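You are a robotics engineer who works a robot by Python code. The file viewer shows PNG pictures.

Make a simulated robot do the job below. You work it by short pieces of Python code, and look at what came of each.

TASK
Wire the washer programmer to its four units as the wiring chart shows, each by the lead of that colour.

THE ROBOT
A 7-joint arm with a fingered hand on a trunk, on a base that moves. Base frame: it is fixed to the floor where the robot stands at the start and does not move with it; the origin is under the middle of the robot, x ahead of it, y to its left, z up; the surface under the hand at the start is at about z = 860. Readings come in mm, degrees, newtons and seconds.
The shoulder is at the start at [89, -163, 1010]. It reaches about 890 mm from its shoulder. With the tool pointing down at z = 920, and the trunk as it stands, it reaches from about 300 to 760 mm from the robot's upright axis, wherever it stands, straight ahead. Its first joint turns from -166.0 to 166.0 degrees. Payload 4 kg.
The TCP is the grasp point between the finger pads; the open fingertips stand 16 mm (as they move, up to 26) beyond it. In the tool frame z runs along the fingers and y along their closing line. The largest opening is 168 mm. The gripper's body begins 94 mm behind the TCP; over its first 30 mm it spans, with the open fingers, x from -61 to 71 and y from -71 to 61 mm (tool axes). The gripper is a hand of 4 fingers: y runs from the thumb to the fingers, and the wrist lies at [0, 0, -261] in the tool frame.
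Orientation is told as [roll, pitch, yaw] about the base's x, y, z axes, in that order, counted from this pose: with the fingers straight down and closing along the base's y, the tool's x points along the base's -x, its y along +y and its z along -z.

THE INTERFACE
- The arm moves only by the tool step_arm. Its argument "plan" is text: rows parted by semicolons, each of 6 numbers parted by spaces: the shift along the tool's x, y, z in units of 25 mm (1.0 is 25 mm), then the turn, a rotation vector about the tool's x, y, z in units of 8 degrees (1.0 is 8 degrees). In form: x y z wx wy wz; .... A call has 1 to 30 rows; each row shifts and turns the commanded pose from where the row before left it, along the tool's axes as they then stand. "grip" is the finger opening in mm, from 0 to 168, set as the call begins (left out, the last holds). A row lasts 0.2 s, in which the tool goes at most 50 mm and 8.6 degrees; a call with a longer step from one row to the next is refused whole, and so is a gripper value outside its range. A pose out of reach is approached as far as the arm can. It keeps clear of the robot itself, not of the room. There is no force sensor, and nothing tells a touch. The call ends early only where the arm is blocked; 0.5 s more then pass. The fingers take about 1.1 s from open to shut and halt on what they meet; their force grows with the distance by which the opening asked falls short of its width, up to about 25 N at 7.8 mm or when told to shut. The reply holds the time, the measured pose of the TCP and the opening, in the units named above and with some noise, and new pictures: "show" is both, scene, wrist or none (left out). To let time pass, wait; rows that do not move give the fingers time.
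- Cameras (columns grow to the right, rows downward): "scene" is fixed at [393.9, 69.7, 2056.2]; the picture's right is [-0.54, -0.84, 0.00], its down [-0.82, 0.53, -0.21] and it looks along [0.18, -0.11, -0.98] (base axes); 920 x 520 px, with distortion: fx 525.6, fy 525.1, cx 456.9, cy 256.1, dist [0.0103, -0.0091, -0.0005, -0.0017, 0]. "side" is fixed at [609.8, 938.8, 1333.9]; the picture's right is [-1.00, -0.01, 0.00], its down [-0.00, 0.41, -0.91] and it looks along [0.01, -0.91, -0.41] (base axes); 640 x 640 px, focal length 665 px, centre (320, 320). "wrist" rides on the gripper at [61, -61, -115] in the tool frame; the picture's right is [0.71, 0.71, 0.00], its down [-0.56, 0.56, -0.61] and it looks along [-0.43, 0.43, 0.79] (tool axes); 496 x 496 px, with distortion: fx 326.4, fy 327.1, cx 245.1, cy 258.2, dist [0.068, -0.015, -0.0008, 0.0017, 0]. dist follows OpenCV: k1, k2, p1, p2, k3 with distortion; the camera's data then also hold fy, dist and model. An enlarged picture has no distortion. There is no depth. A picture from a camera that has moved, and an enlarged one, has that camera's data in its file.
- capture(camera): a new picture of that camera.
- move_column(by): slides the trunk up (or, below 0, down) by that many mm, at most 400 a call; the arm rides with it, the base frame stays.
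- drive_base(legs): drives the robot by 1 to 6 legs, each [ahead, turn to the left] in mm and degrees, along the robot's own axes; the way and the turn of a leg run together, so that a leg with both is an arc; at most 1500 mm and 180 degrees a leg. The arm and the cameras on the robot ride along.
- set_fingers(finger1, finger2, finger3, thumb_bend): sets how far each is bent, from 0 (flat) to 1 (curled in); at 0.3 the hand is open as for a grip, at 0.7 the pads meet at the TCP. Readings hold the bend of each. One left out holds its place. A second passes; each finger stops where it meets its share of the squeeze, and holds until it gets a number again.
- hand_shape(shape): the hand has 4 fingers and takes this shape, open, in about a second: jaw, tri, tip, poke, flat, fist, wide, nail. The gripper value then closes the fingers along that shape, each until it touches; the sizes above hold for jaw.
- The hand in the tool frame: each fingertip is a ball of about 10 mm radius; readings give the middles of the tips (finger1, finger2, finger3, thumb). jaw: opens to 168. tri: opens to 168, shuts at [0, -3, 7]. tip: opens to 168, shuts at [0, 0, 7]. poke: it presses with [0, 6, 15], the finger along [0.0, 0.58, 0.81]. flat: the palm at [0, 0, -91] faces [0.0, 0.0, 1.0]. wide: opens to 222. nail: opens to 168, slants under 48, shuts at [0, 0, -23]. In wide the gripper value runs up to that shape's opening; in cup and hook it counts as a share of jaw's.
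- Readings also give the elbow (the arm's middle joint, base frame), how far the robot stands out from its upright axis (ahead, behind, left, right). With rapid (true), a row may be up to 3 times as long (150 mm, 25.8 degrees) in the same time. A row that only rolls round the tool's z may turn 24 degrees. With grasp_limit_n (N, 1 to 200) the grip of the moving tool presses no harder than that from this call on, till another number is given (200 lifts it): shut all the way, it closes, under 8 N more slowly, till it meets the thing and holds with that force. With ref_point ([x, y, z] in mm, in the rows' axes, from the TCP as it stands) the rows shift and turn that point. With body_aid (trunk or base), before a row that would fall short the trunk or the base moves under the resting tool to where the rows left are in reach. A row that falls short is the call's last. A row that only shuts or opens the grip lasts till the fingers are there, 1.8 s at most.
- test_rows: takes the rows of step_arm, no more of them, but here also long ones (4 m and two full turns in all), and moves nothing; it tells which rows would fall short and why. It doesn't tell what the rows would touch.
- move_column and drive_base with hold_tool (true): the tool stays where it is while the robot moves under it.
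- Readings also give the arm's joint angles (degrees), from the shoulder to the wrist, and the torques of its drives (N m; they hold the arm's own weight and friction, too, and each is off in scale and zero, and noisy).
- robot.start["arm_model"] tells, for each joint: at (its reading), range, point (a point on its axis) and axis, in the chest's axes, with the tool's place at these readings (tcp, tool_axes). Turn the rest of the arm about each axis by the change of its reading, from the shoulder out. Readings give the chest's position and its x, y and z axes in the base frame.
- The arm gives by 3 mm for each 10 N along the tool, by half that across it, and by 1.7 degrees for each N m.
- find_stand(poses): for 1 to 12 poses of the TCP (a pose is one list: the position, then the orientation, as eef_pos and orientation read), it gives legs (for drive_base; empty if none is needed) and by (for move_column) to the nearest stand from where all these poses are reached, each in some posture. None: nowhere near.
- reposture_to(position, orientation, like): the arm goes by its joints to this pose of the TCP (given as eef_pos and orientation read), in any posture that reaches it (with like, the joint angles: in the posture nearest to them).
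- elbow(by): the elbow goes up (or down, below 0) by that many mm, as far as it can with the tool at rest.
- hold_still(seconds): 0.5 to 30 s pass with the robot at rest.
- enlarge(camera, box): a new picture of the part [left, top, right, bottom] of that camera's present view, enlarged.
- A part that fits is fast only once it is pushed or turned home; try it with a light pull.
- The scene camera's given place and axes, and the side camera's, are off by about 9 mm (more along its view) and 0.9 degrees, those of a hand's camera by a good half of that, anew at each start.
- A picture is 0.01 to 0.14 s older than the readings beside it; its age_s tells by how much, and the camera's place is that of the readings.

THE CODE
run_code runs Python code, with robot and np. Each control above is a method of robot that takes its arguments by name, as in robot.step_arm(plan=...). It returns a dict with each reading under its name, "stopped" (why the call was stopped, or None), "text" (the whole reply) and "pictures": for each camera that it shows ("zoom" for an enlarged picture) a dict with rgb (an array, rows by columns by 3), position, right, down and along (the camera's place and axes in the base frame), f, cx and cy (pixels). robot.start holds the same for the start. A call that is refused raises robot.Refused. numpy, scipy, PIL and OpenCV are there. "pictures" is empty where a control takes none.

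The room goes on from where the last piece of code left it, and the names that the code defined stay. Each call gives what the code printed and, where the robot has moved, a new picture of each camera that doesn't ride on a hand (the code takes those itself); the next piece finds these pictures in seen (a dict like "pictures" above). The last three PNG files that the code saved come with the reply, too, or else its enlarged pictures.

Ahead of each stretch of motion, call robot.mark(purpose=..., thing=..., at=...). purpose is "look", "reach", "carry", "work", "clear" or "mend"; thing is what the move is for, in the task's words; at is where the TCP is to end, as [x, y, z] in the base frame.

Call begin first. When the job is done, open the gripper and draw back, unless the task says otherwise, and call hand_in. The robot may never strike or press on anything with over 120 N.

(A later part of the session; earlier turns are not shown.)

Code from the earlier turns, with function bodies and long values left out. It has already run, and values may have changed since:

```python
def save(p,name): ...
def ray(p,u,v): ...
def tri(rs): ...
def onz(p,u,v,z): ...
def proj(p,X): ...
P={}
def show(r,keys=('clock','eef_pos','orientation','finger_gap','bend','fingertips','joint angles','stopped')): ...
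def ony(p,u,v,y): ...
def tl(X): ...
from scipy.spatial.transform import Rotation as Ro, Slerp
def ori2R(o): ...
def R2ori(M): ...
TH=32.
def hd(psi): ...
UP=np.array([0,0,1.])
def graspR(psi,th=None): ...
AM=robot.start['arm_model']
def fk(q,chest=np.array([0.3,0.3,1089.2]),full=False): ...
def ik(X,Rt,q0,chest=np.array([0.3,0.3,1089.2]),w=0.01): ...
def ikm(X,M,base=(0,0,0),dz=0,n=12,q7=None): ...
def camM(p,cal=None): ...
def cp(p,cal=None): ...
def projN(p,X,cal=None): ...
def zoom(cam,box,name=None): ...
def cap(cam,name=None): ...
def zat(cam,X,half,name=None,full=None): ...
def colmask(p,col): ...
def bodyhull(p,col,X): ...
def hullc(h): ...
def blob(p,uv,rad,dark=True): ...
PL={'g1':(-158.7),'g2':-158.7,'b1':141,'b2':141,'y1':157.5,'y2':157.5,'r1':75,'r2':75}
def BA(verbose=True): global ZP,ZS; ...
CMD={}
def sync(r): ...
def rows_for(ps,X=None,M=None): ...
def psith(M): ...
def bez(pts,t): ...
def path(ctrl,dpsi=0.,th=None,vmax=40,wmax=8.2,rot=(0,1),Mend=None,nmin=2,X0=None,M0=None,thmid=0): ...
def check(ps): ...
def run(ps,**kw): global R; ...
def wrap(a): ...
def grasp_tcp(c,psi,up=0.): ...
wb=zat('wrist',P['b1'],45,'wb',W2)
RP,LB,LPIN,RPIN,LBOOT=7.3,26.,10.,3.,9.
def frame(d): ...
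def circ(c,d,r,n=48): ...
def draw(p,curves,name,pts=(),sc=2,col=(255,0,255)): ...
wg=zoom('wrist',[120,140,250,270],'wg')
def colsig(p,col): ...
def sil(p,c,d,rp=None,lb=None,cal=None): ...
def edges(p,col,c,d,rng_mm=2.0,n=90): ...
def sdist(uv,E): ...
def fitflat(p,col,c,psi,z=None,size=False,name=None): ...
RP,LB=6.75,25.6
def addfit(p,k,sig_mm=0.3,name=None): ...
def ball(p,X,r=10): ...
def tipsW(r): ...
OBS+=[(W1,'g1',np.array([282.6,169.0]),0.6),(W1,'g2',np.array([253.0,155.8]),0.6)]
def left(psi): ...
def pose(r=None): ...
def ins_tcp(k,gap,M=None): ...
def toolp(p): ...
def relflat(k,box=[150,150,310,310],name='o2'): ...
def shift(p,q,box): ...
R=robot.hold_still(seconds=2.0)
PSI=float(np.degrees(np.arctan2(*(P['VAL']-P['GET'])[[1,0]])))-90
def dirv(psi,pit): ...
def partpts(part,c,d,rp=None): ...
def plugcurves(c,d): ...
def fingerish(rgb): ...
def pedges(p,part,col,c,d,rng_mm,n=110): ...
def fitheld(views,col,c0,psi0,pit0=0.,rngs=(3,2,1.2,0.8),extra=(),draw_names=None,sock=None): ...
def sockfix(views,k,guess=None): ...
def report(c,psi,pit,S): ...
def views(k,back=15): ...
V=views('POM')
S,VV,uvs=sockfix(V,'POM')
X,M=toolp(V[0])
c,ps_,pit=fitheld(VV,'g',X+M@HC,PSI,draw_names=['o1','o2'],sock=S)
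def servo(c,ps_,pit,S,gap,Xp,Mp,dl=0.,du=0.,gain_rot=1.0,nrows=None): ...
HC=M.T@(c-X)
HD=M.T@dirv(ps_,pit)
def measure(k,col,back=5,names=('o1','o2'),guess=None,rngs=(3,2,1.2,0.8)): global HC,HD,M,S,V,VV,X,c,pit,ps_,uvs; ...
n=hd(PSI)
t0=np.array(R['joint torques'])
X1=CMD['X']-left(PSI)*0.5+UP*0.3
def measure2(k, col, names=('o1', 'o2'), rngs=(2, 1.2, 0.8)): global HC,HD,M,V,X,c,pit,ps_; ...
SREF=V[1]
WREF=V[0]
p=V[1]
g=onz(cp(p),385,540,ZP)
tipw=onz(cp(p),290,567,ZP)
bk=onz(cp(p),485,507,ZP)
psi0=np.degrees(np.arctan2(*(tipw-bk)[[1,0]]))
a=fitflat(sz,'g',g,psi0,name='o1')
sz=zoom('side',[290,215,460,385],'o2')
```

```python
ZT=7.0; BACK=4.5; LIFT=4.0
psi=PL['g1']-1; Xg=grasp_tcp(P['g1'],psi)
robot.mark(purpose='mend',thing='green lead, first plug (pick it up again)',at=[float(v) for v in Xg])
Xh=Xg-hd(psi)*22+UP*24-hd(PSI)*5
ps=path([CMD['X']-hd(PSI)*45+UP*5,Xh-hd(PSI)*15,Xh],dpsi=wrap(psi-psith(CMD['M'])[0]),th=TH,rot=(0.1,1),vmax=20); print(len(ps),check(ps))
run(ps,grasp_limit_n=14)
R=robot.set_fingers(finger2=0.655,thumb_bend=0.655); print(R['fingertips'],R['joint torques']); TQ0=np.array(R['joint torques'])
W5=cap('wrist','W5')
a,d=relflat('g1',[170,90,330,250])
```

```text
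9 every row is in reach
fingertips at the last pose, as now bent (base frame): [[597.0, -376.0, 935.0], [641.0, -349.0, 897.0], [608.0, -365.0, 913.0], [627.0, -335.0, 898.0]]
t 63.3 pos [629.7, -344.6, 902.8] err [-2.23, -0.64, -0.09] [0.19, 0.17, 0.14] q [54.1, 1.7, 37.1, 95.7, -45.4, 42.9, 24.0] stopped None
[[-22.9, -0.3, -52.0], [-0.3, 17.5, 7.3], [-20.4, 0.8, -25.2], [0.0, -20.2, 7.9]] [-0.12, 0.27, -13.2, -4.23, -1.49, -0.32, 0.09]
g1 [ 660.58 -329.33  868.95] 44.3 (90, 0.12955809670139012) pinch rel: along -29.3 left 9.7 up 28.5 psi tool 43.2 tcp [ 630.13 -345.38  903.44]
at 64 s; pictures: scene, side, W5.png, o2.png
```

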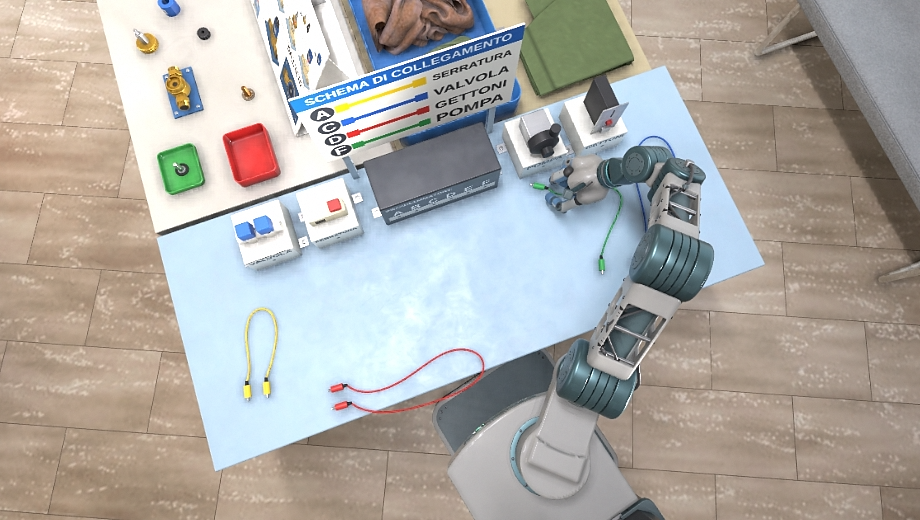

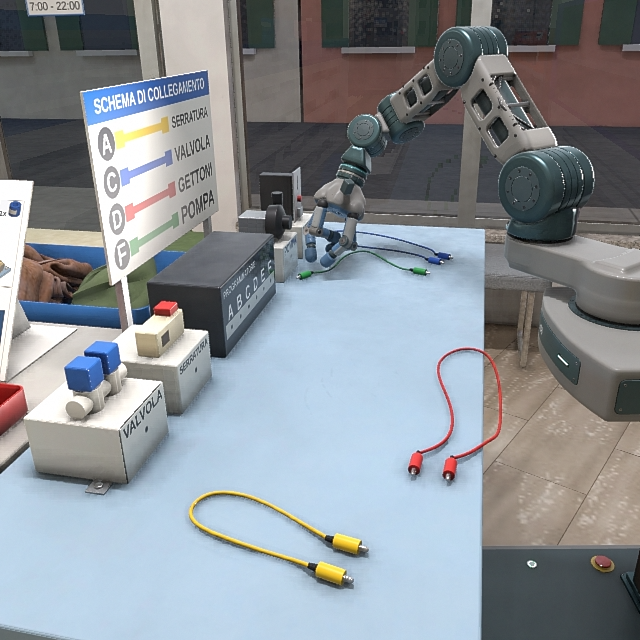

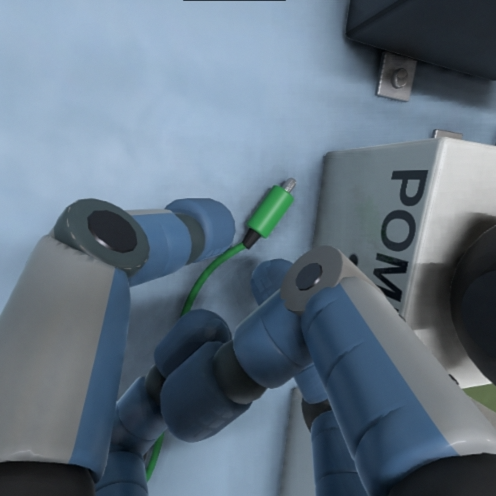

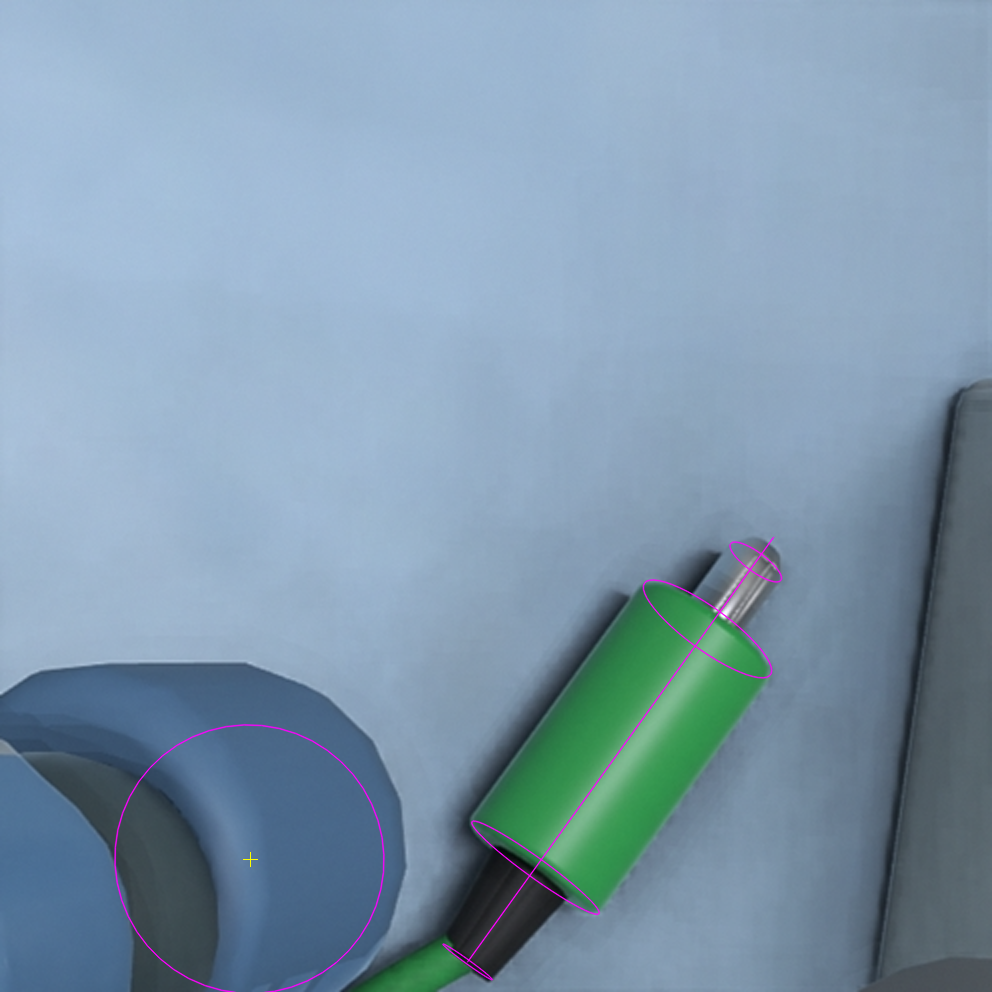

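```python
FULL={c:cap(c) for c in('scene','side')}
def addplug(name,col,c0,psi0,cams=('scene','side','wrist')):
    P[name]=np.array(c0,float); PL[name]=psi0
    for cam in cams:
        p=zat(cam,c0,{'scene':22,'side':28,'wrist':60}[cam]); cc,ps2,_,n_,e_=fitflat(p,col,P[name],psi0); Mx,o=camM(p); sc=p['f']/((cc-o)@Mx[:,2])
        print(name,cam,cc,round(ps2,1),n_,round(e_,3))
        if n_>55: OBS.append((p,name,projN(p,cc)[0],(0.8 if cam=='wrist' else 0.35)*sc))
addplug('g1b','g',a[0],a[1])
OBS=[(p,n_,uv,(sg*2.2 if p['cam']=='wrist' and (p is wb or p is wg) else sg)) for p,n_,uv,sg in OBS]
OBS=[(p,n_,uv,(5.0 if p['cam']=='wrist' and n_=='POM' and sg==3.0 else sg)) for p,n_,uv,sg in OBS]
P['g1']=np.array([421,-307.2,869.]); P['g2']=np.array([434.4,-343.2,869.]); BA()
P['g1']=P['g1b'].copy(); PL['g1']=44.3
a,d=relflat('g1',[170,90,330,250],name=None)
e1=onz(cp(W5),323.5,155,ZP-6.75); e2=onz(cp(W5),311.5,247,ZP-6.75); print(e1,e2,np.degrees(np.arctan2(*(e1-e2)[[1,0]]))-90,'plug to face',(e2-a[0])@hd(PSI),(P['POM']-a[0])@hd(PSI))
```

```text
g1b scene [ 658.43 -327.69  868.95] 44.2 90 0.135
g1b side [ 658.84 -324.39  868.95] 44.1 82 0.077
g1b wrist [ 660.6  -329.35  868.95] 44.1 90 0.113
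scene [0.55, -0.1, 0.1] [ 0.7  -1.8   8.28]
side [0.23, -0.21, 0.92] [-1.2   0.41  3.29]
wrist [-0.04, -0.36, 0.11] [ 0.68 -7.01  3.98]
A [763.51  -8.49 902.05] [1.1  1.11 1.04]
B [754.45 -49.29 902.06] [1.03 1.05 1.04]
C [745.46 -90.1  902.09] [0.97 0.98 1.04]
D [ 736.5  -130.92  902.06] [0.91 0.93 1.04]
E [ 727.45 -171.64  902.09] [0.85 0.88 1.04]
F [ 718.53 -212.72  902.03] [0.81 0.85 1.04]
GET [ 655.23 -499.66  902.06] [0.76 0.91 1.04]
POM [ 687.38 -353.74  902.06] [0.66 0.66 1.03]
SER [794.55 132.37 902.05] [1.35 1.36 1.05]
VAL [826.67 278.03 902.06] [1.64 1.67 1.05]
b1 [ 385.65 -405.6   869.36] [0.43 0.61 0.87]
b2 [ 361.03 -437.48  869.24] [0.48 0.67 0.88]
g1 [ 421.7  -307.89  869.31] [0.43 0.53 0.87]
g1b [ 659.63 -328.69  869.17] [0.6  0.59 0.93]
g2 [ 435.01 -343.74  869.28] [0.39 0.49 0.88]
r1 [513.87 304.47 869.25] [1.5  1.56 0.9 ]
r2 [476.3  314.96 869.25] [1.53 1.58 0.9 ]
y1 [612.16 470.84 869.37] [1.86 2.   0.91]
y2 [596.11 432.57 869.23] [1.78 1.89 0.91]
zplug 869.3 0.9 zsock 902.1 rms 0.38
g1 [ 659.94 -328.91  869.27] 44.3 (90, 0.1472453137545669) pinch rel: along -29.1 left 9.0 up 28.2 psi tool 43.2 tcp [ 630.13 -345.38  903.44]
[ 699.36 -303.57  862.52] [ 688.61 -355.52  862.52] -11.695397795448713 plug to face 33.71848996485705 32.139219336198785
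at 64 s; pictures: 222_zoom.png, 224_zoom.png, 225_zoom.png
```

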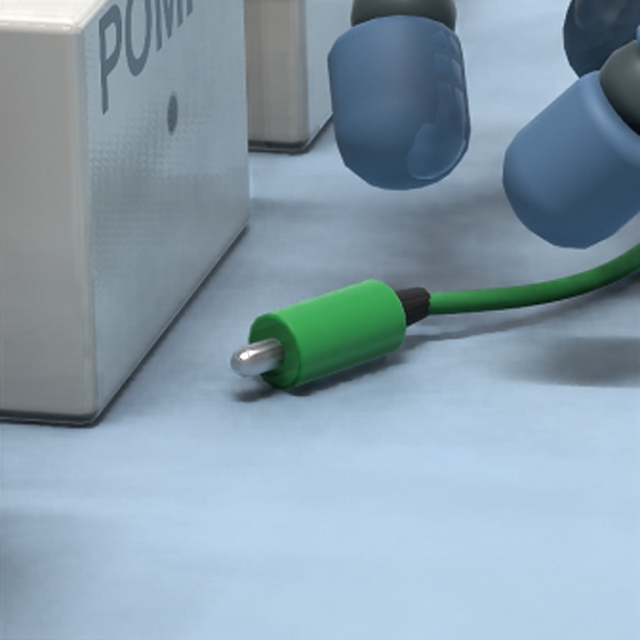

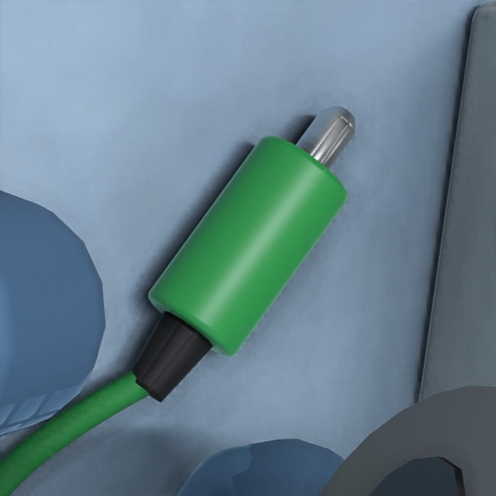

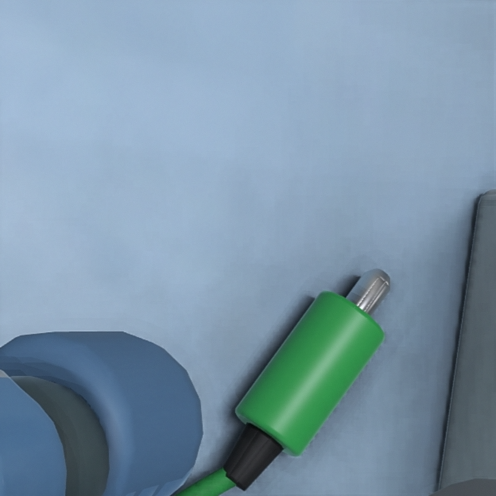

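```python
def goto_grasp(a,d,psi,along=-4.5,lat=0.,up=4.0,n=3):
    # move the pinch point from its measured offset d to the wanted offset
    Mn=graspR(psi); want=hd(a[1])*along+left(a[1])*lat+UP*up
    Xn=CMD['X']+(want-d)+(CMD['M']-Mn)@np.array([0,0,7.]); dX=Xn-CMD['X']; h=dX.copy(); h[2]=0
    sl=Slerp([0,1],Ro.from_matrix([CMD['M'],Mn]))
    fr={2:[(1,.6),(1,1)],3:[(.6,.25),(1,.7),(1,1)],4:[(.45,.15),(.9,.45),(1,.8),(1,1)]}[n]
    return [(CMD['X']+h*s+UP*dX[2]*t,sl(s).as_matrix()) for s,t in fr]
run(goto_grasp(a,d,42.,along=-4.5,lat=1.5,up=2.5,n=4)); print(R['fingertips'],np.array(R['joint torques'])-TQ0)
a,d=relflat('g1',[170,150,330,310])
sz=zat('side',P['g1']+UP*25,35,'sz')
```

```text
t 65.5 pos [650.4, -331.4, 878.4] err [-4.33, 0.65, 1.24] [-0.12, -0.24, -0.66] q [51.8, 1.3, 39.7, 97.0, -42.0, 37.4, 23.5] stopped None
[[-22.9, -0.3, -52.0], [-0.6, 16.9, 4.2], [-20.4, 0.8, -25.2], [0.0, -20.2, 7.9]] [-1.29 -1.44 -0.49 -1.03  0.25 -2.46 -0.13]
g1 [ 659.96 -327.33  869.27] 44.3 (90, 0.14047634506599377) pinch rel: along -5.9 left 2.3 up 3.6 psi tool 41.3 tcp [ 651.31 -332.25  878.83]
at 66 s; pictures: scene, side, o2.png, sz.png
```

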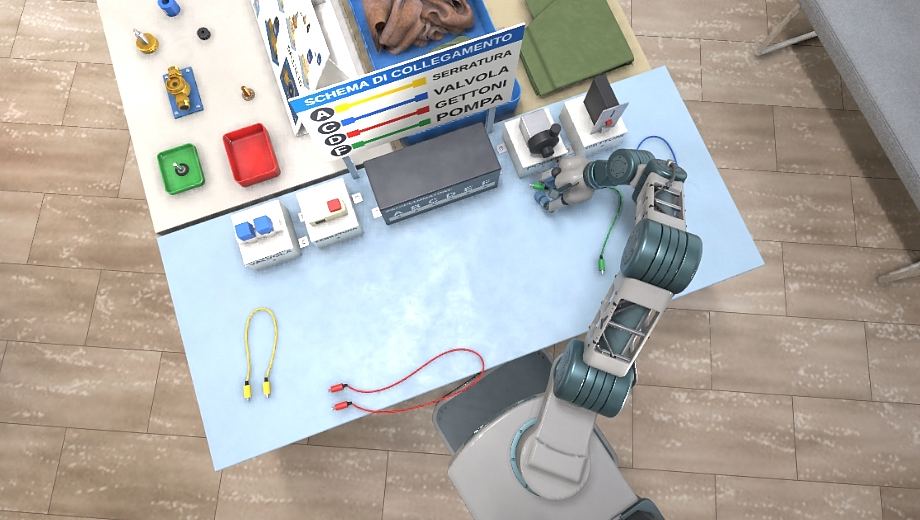

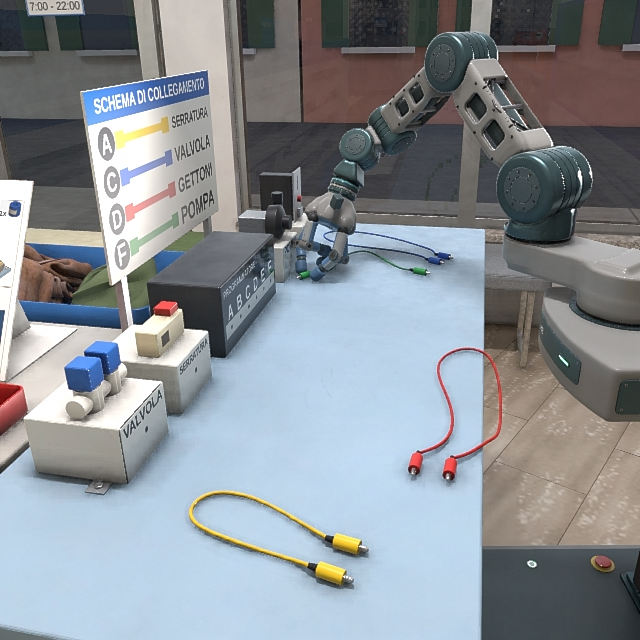

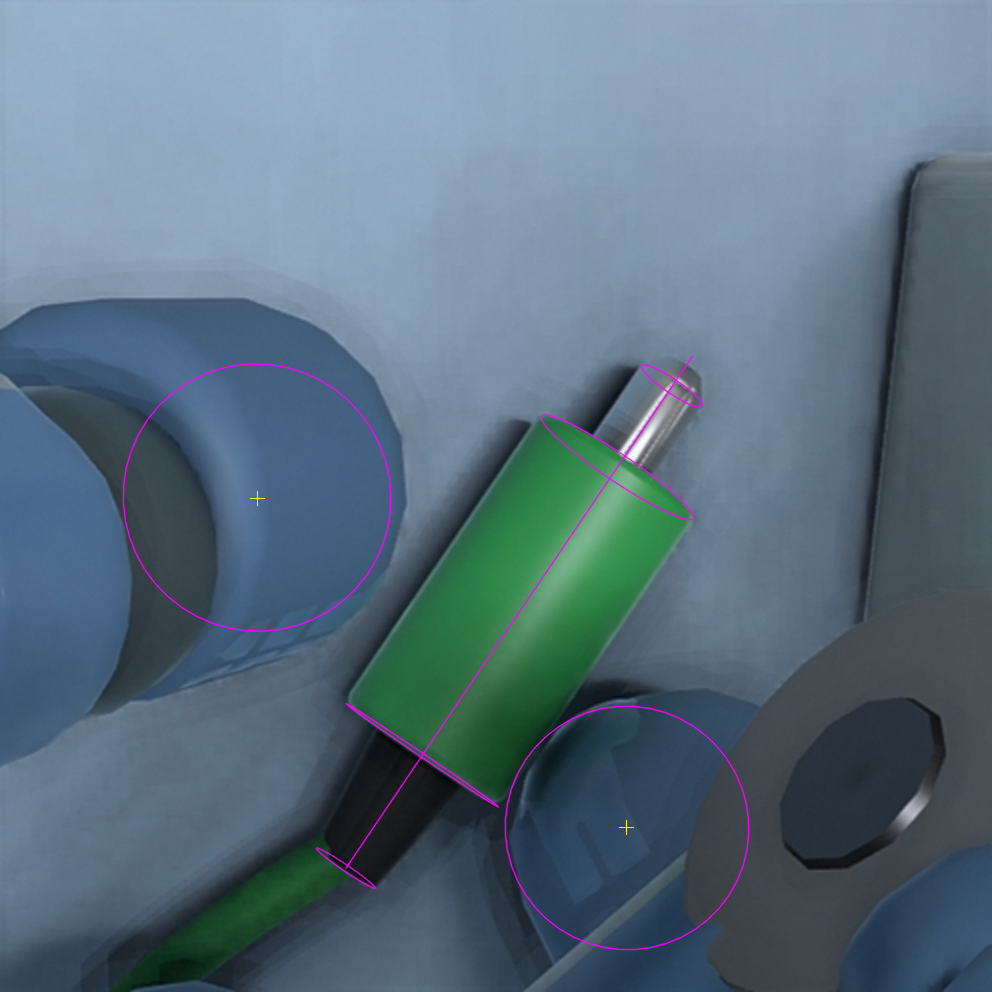

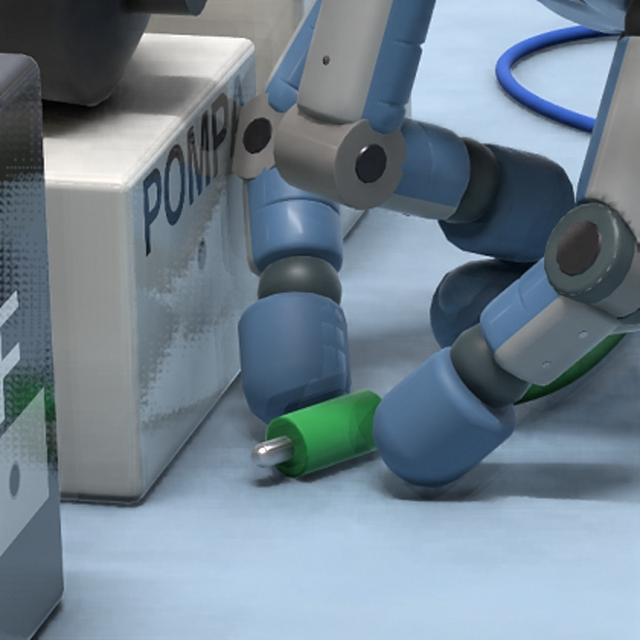

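```python
def force(r,t0,pt=np.array([0,0,10.])):
    q=np.array(r['joint angles']); X,M,pts=fk(q,full=True); pc=X+M@pt; Mx=np.eye(3); J=[]
    for i in range(7):
        a=np.array(AM['axis'][i]); J.append(np.cross(Mx@a,(pc-pts[i])/1000)); Mx=Mx@Ro.from_rotvec(a/np.linalg.norm(a)*np.radians(q[i]-AM['at'][i])).as_matrix()
    w=1/np.array([.3,.3,.35,.2,.12,.1,.05]); F=np.linalg.lstsq(-np.array(J)*w[:,None],(np.array(r['joint torques'])-t0)*w,rcond=None)[0]
    F=Ro.from_euler('z',r['robot x, y, heading'][2],degrees=True).apply(F)
    return np.array([F@hd(PSI),F@left(PSI),F[2]]).round(1)
print('force n,left,up',force(R,TQ0))
run([(CMD['X']+left(44)*2.5+UP*0.8,CMD['M']),(CMD['X']+left(44)*5+UP*0.3,CMD['M'])]); print(R['fingertips'],force(R,TQ0))
P['g1']=a[0]+left(44)*3
a,d=relflat('g1',[170,150,330,310])
sz=zat('side',P['g1']+UP*25,35,'sz')
```

```text
force n,left,up [-9.7 -0.1  4.8]
t 66.8 pos [649.2, -330.8, 878.2] err [-2.05, -2.35, 0.74] [0.26, -0.17, -0.55] q [51.8, 1.3, 39.2, 97.8, -41.9, 37.3, 23.4] stopped None
[[-22.9, -0.3, -52.0], [-0.4, 21.9, 7.4], [-20.4, 0.8, -25.2], [0.2, -21.2, 7.0]] [-3.1 -2.7  1.8]
g1 [ 660.26 -327.3   869.27] 44.2 (90, 0.08359168984087925) pinch rel: along -5.4 left 4.8 up 4.8 psi tool 41.3 tcp [ 650.29 -330.1   880.02]
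at 67 s; pictures: scene, side, o2.png, sz.png
```

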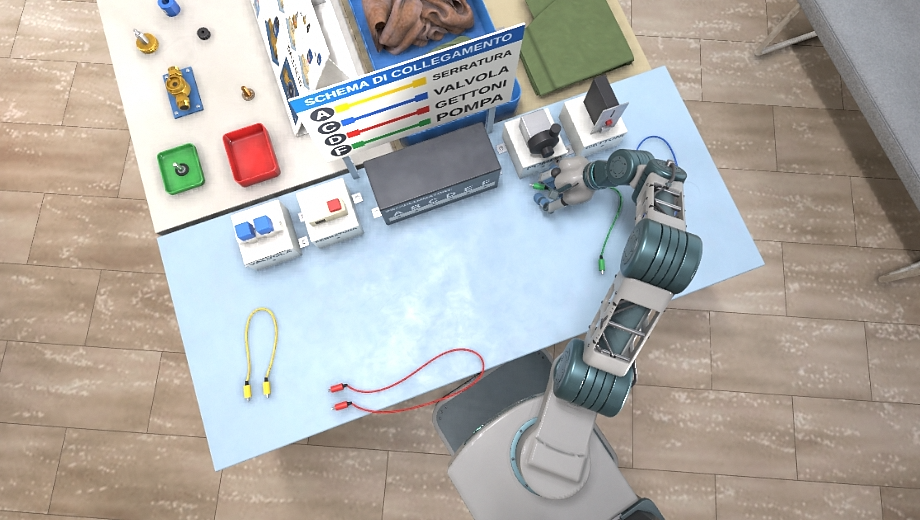

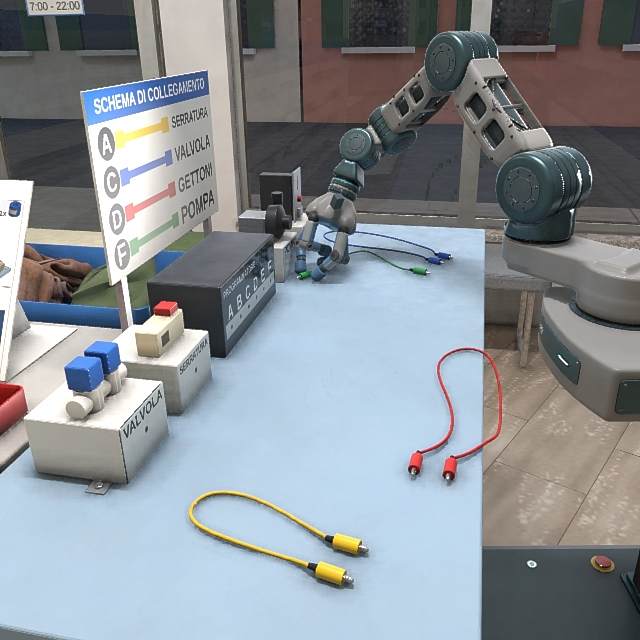

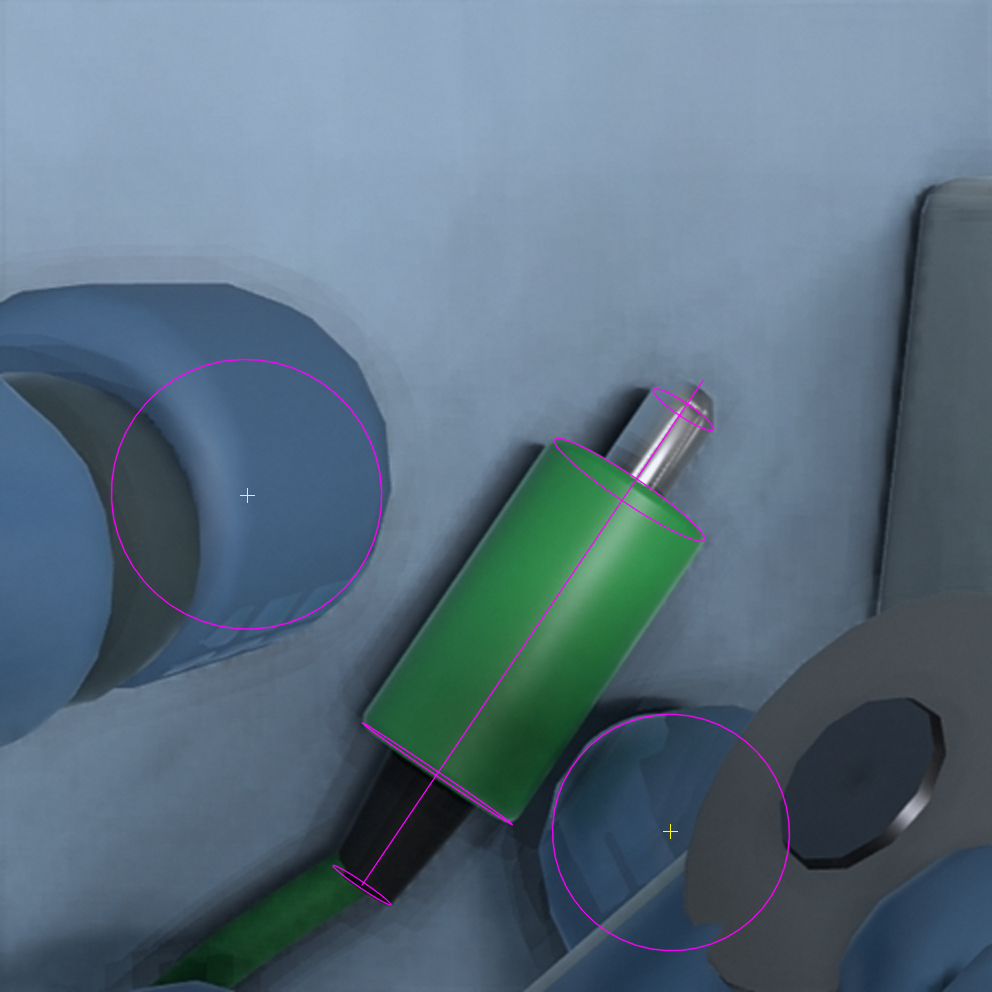

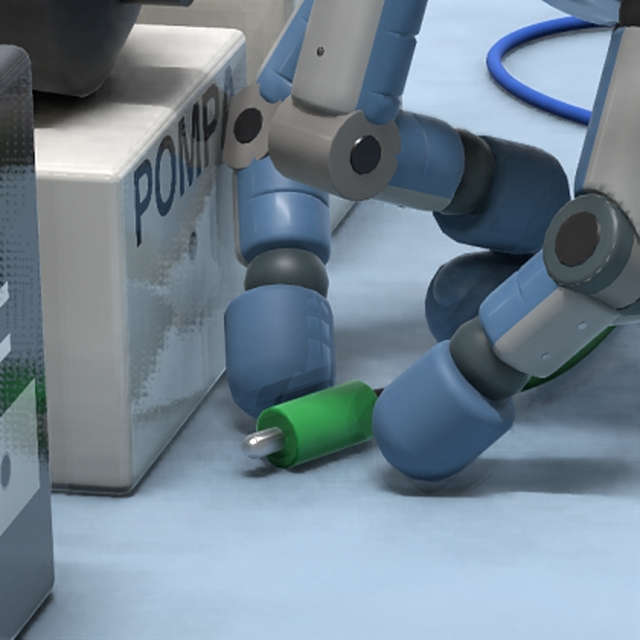

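```python
R=robot.set_fingers(finger2=0.7,thumb_bend=0.7); print(R['clock'],R['fingertips'],R['bend'],force(R,TQ0))
P['g1']=a[0]+left(44)*2
a,d=relflat('g1',[170,150,330,310])
sz=zat('side',P['g1']+UP*15,28,'sz')
```

```text
68.1 [[-22.9, -0.3, -52.0], [-0.3, 18.2, 8.0], [-20.4, 0.8, -25.2], [0.6, -8.9, 6.9]] [1.0, 0.66, 0.72, 0.7] [-0.3  0.9  4.6]
g1 [ 658.7  -327.08  869.27] 47.5 (61, 0.11541963051909823) pinch rel: along -2.7 left 3.6 up 5.4 psi tool 42.1 tcp [ 651.46 -329.06  880.62]
at 68 s; pictures: scene, side, o2.png, sz.png
```

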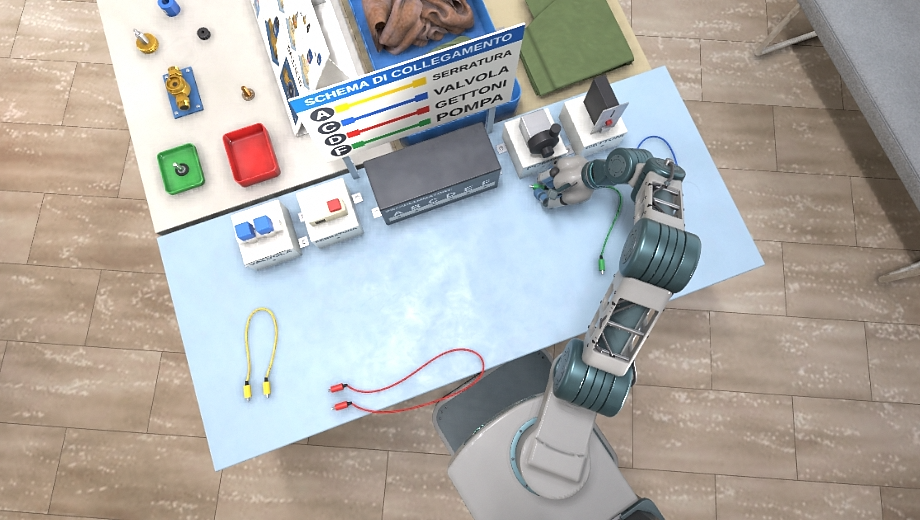

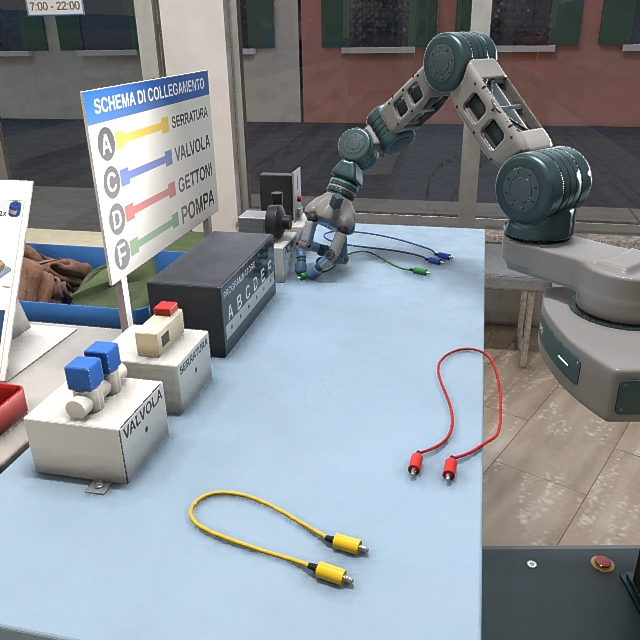

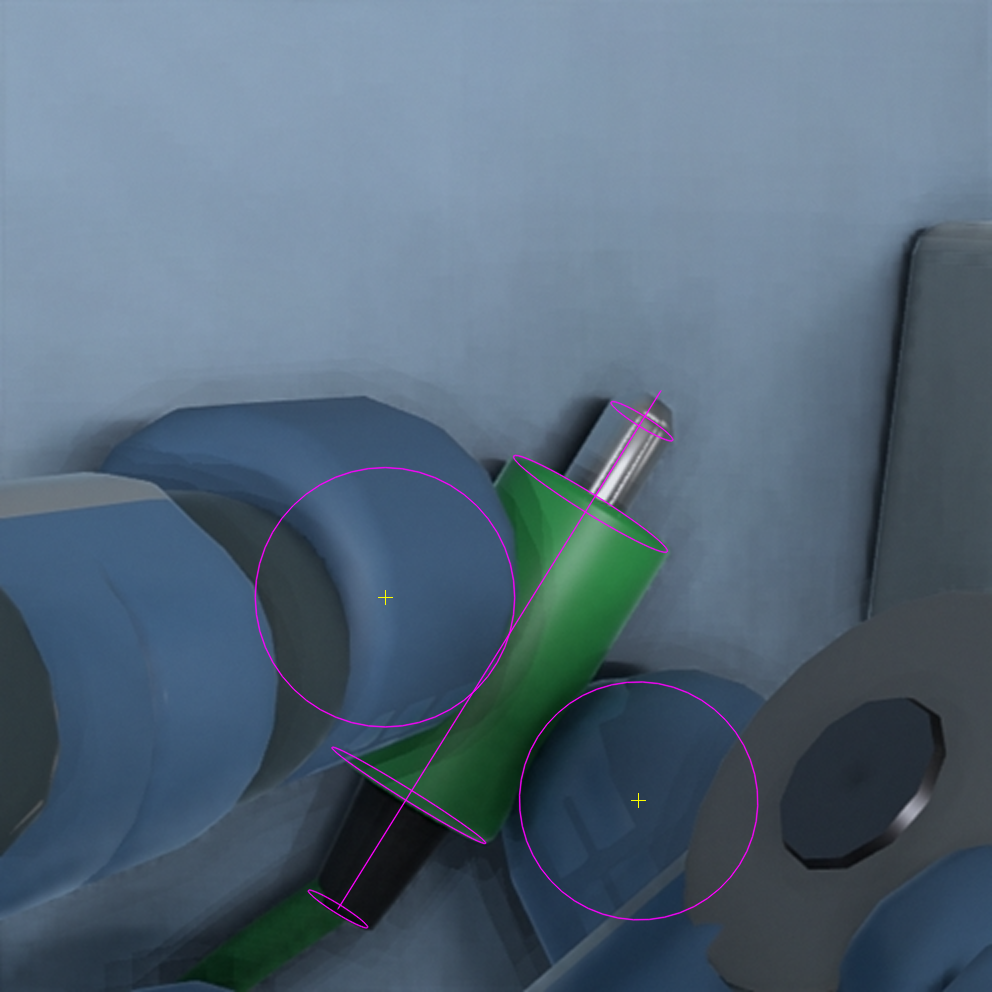

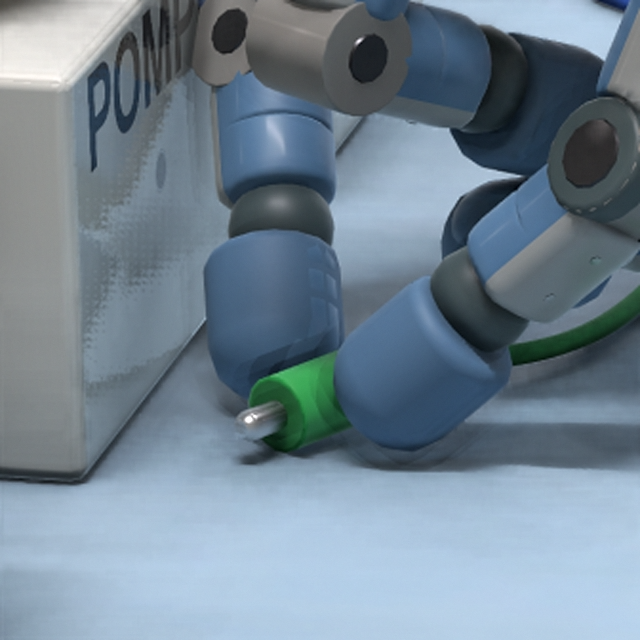

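```python
P['g1']=a[0].copy(); PL['g1']=a[1]
R=robot.set_fingers(finger2=0.7,thumb_bend=0.7); print(R['clock'],R['fingertips'],R['bend'],force(R,TQ0))
a,d=relflat('g1',[170,150,330,310],name=None); sz=zat('side',P['g1']+UP*15,28,'sz'); SP=P['g1']+UP*15
run([(CMD['X']-UP*h+left(44)*0.5,CMD['M']) for h in(3,6)]); print(R['fingertips'],R['bend'],force(R,TQ0))
a,d=relflat('g1',[170,150,330,310])
sz2=zat('side',SP,28,'sz2')
```

```text
69.5 [[-22.9, -0.3, -52.0], [-0.6, 14.2, 8.9], [-20.4, 0.8, -25.2], [0.8, -13.8, 7.7]] [1.0, 0.66, 0.72, 0.7] [ 2.9 -1.1  6.4]
g1 [ 658.34 -324.58  869.27] 48.8 (58, 0.08846471119424257) pinch rel: along -3.7 left 1.2 up 7.3 psi tool 41.9 tcp [ 652.2  -329.    882.47]
t 70.8 pos [652.1, -329.9, 879.1] err [1.19, -1.81, 7.64] [-0.35, -1.0, 0.21] q [51.8, 1.2, 39.4, 97.4, -42.2, 37.1, 22.6] stopped None
[[-22.9, -0.3, -52.0], [-0.1, 13.7, 8.7], [-20.4, 0.8, -25.2], [-0.3, -12.8, 6.2]] [1.0, 0.67, 0.72, 0.68] [ 5.3  0.6 18.9]
g1 [ 657.86 -325.55  869.27] 48.8 (60, 0.1034202393311042) pinch rel: along -3.7 left -0.7 up 5.0 psi tool 42.2 tcp [ 653.09 -331.2   880.18]
at 71 s; pictures: scene, side, sz.png, o2.png, sz2.png
```

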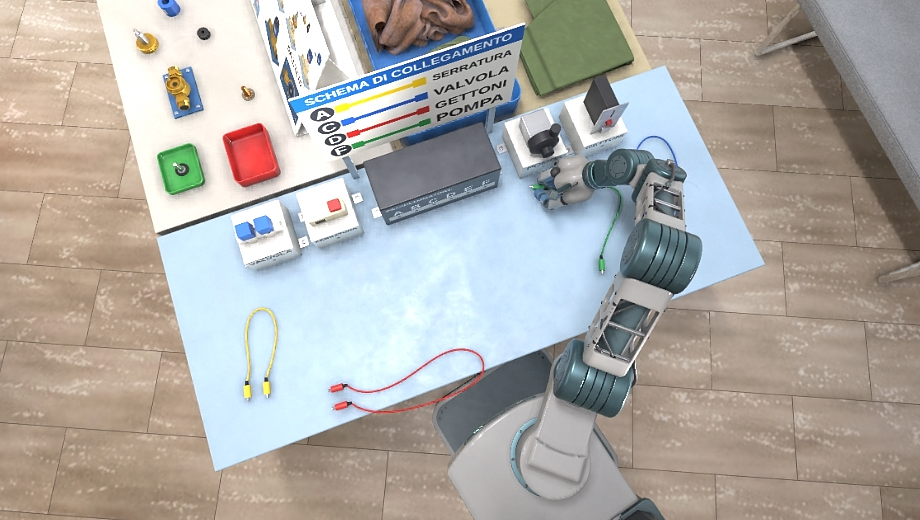

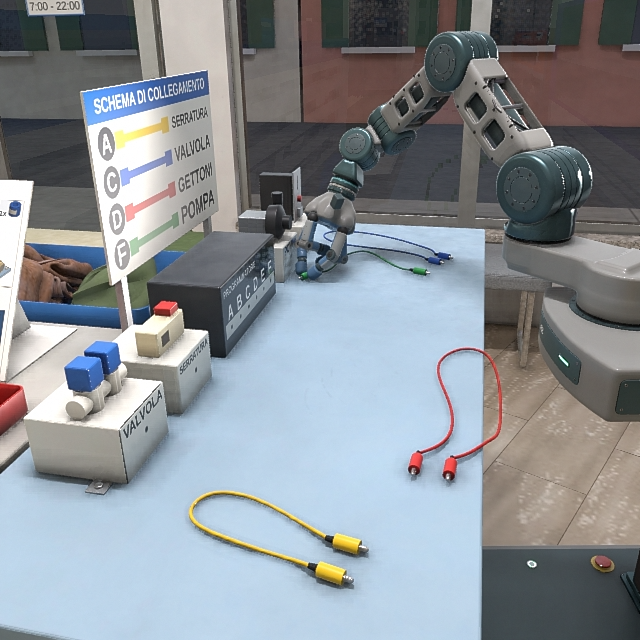

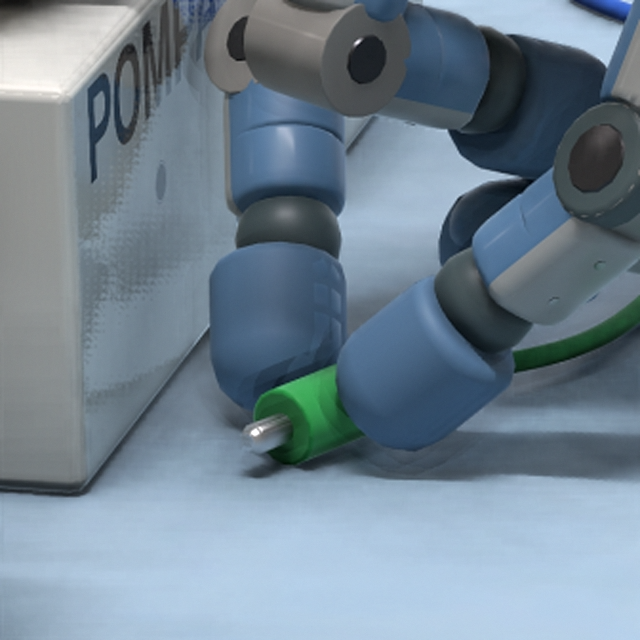

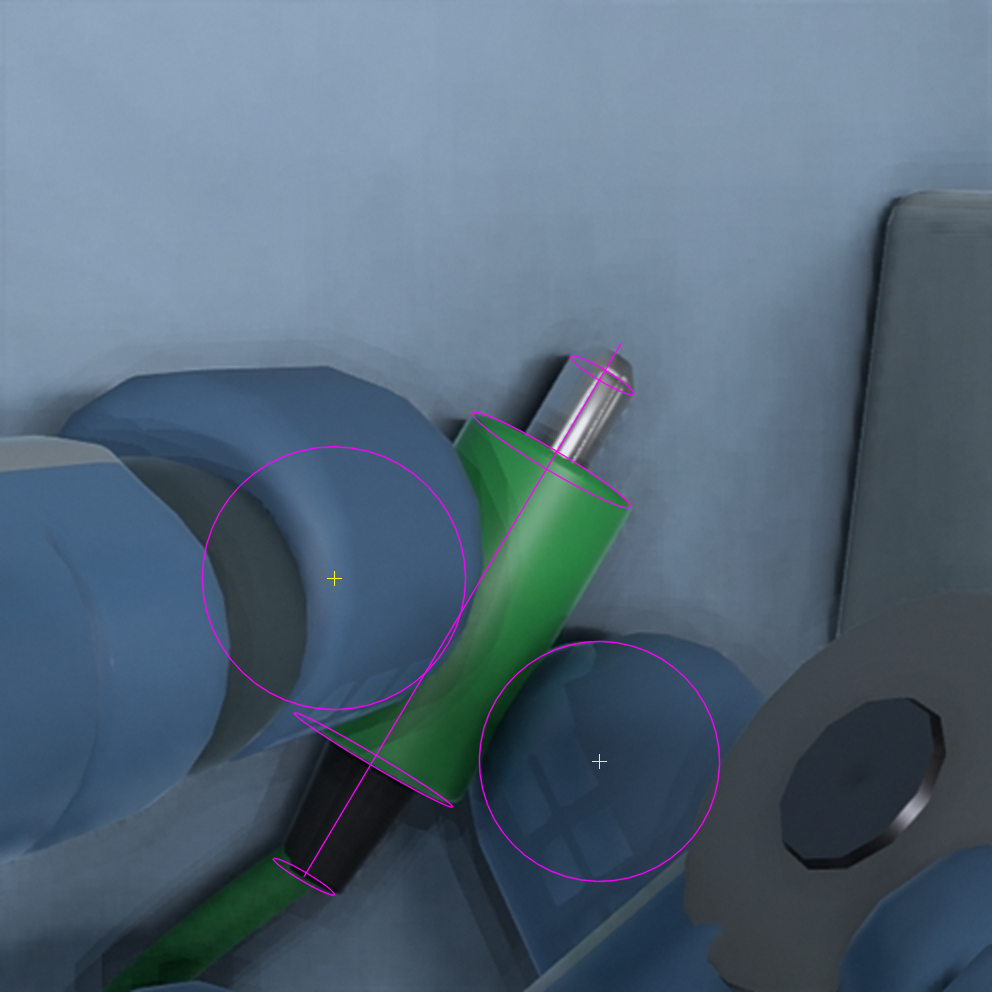

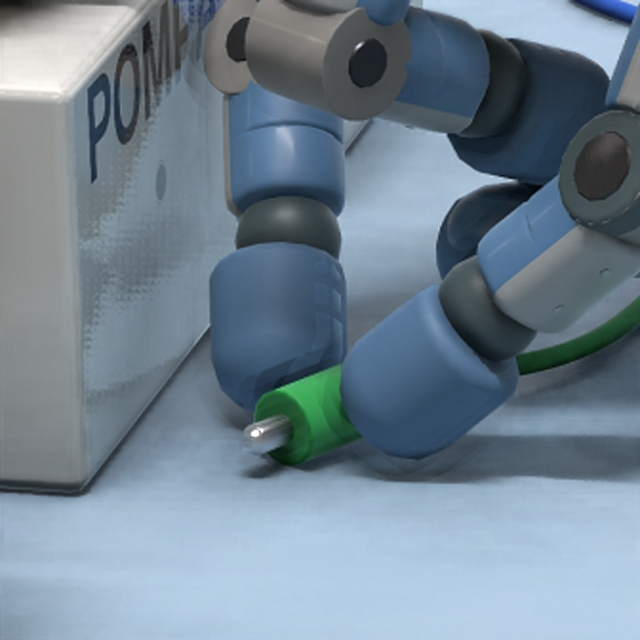

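```python
P['g1']=a[0].copy(); PL['g1']=a[1]
run([(CMD['X']-UP*3,CMD['M'])]); print(R['fingertips'],R['bend'],force(R,TQ0))
a,d=relflat('g1',[170,150,330,310],name=None); X,M=toolp(cap('wrist')); HC=M.T@(a[0]-X); HD=M.T@hd(a[1]); print(HC,HD)
sz=zat('side',SP,28,'sz')
X0=CMD['X'].copy()
run([(X0+UP*h,CMD['M']) for h in(1,4,8,12,18,24)],grasp_limit_n=6); print(R['fingertips'],R['bend'],force(R,TQ0))
def held(col,names=('o1','o2'),rngs=(4,3,2,1.2,0.8),half=28):
    global X,M,c,ps_,pit,HC,HD,V
    w=zoom('wrist',[195,160,325,290]); X,M=toolp(w); s=zat('side',X+M@HC,half); d=M@HD; V=[w,s]
    c,ps_,pit=fitheld(V,col,X+M@HC,np.degrees(np.arctan2(d[1],d[0])),np.degrees(np.arcsin(d[2])),draw_names=names,rngs=rngs)
    HC=M.T@(c-X); HD=M.T@dirv(ps_,pit); r_=HC-[0,0,7.]; al=r_@HD; print('in tool',HC,HD,'grip behind centre %.1f depth h %.1f'%(al,(r_-al*HD)@np.array([-HD[2],0,HD[0]])),'yaw rel %.1f pitch %.1f'%(wrap(ps_-psith(M)[0]),pit),'c',c)
held('g')
```

```text
t 71.6 pos [649.4, -328.1, 879.7] err [-1.51, -0.01, 11.24] [-0.34, -1.13, 0.46] q [51.9, 1.2, 39.4, 97.7, -42.2, 36.9, 22.2] stopped None
[[-22.9, -0.3, -52.0], [0.0, 15.6, 9.0], [-20.4, 0.8, -25.2], [0.0, -8.4, 7.9]] [1.0, 0.66, 0.72, 0.7] [-0.1  3.7 29. ]
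g1 [ 657.68 -326.6   869.27] 48.0 (59, 0.11681759415185558) pinch rel: along -3.9 left 2.1 up 5.7 psi tool 42.4 tcp [ 650.68 -330.59  880.84]
[ 0.38  1.56 14.  ] [ 0.84 -0.1   0.53]
t 73.3 pos [648.9, -328.1, 892.8] err [-2.01, -0.01, 0.34] [0.19, 0.17, 0.16] q [51.6, 1.5, 37.6, 97.2, -43.2, 39.6, 24.9] stopped None
[[-22.9, -0.3, -52.0], [0.1, 14.9, 10.4], [-20.4, 0.8, -25.2], [-0.5, -8.7, 5.4]] [1.0, 0.66, 0.72, 0.71] [ 0.1 -0.  -0.6]
edges [('wrist', 'body', 42), ('wrist', 'boot', 19), ('side', 'body', 78), ('side', 'boot', 1)] med res 0.06 rp 6.71
in tool [-6.02  3.25 26.12] [ 0.84 -0.09  0.54] grip behind centre 4.9 depth h 19.3 yaw rel 5.4 pitch -0.6 c [ 658.19 -325.94  868.37]
at 73 s; pictures: scene, side, sz.png, o1.png, o2.png
```

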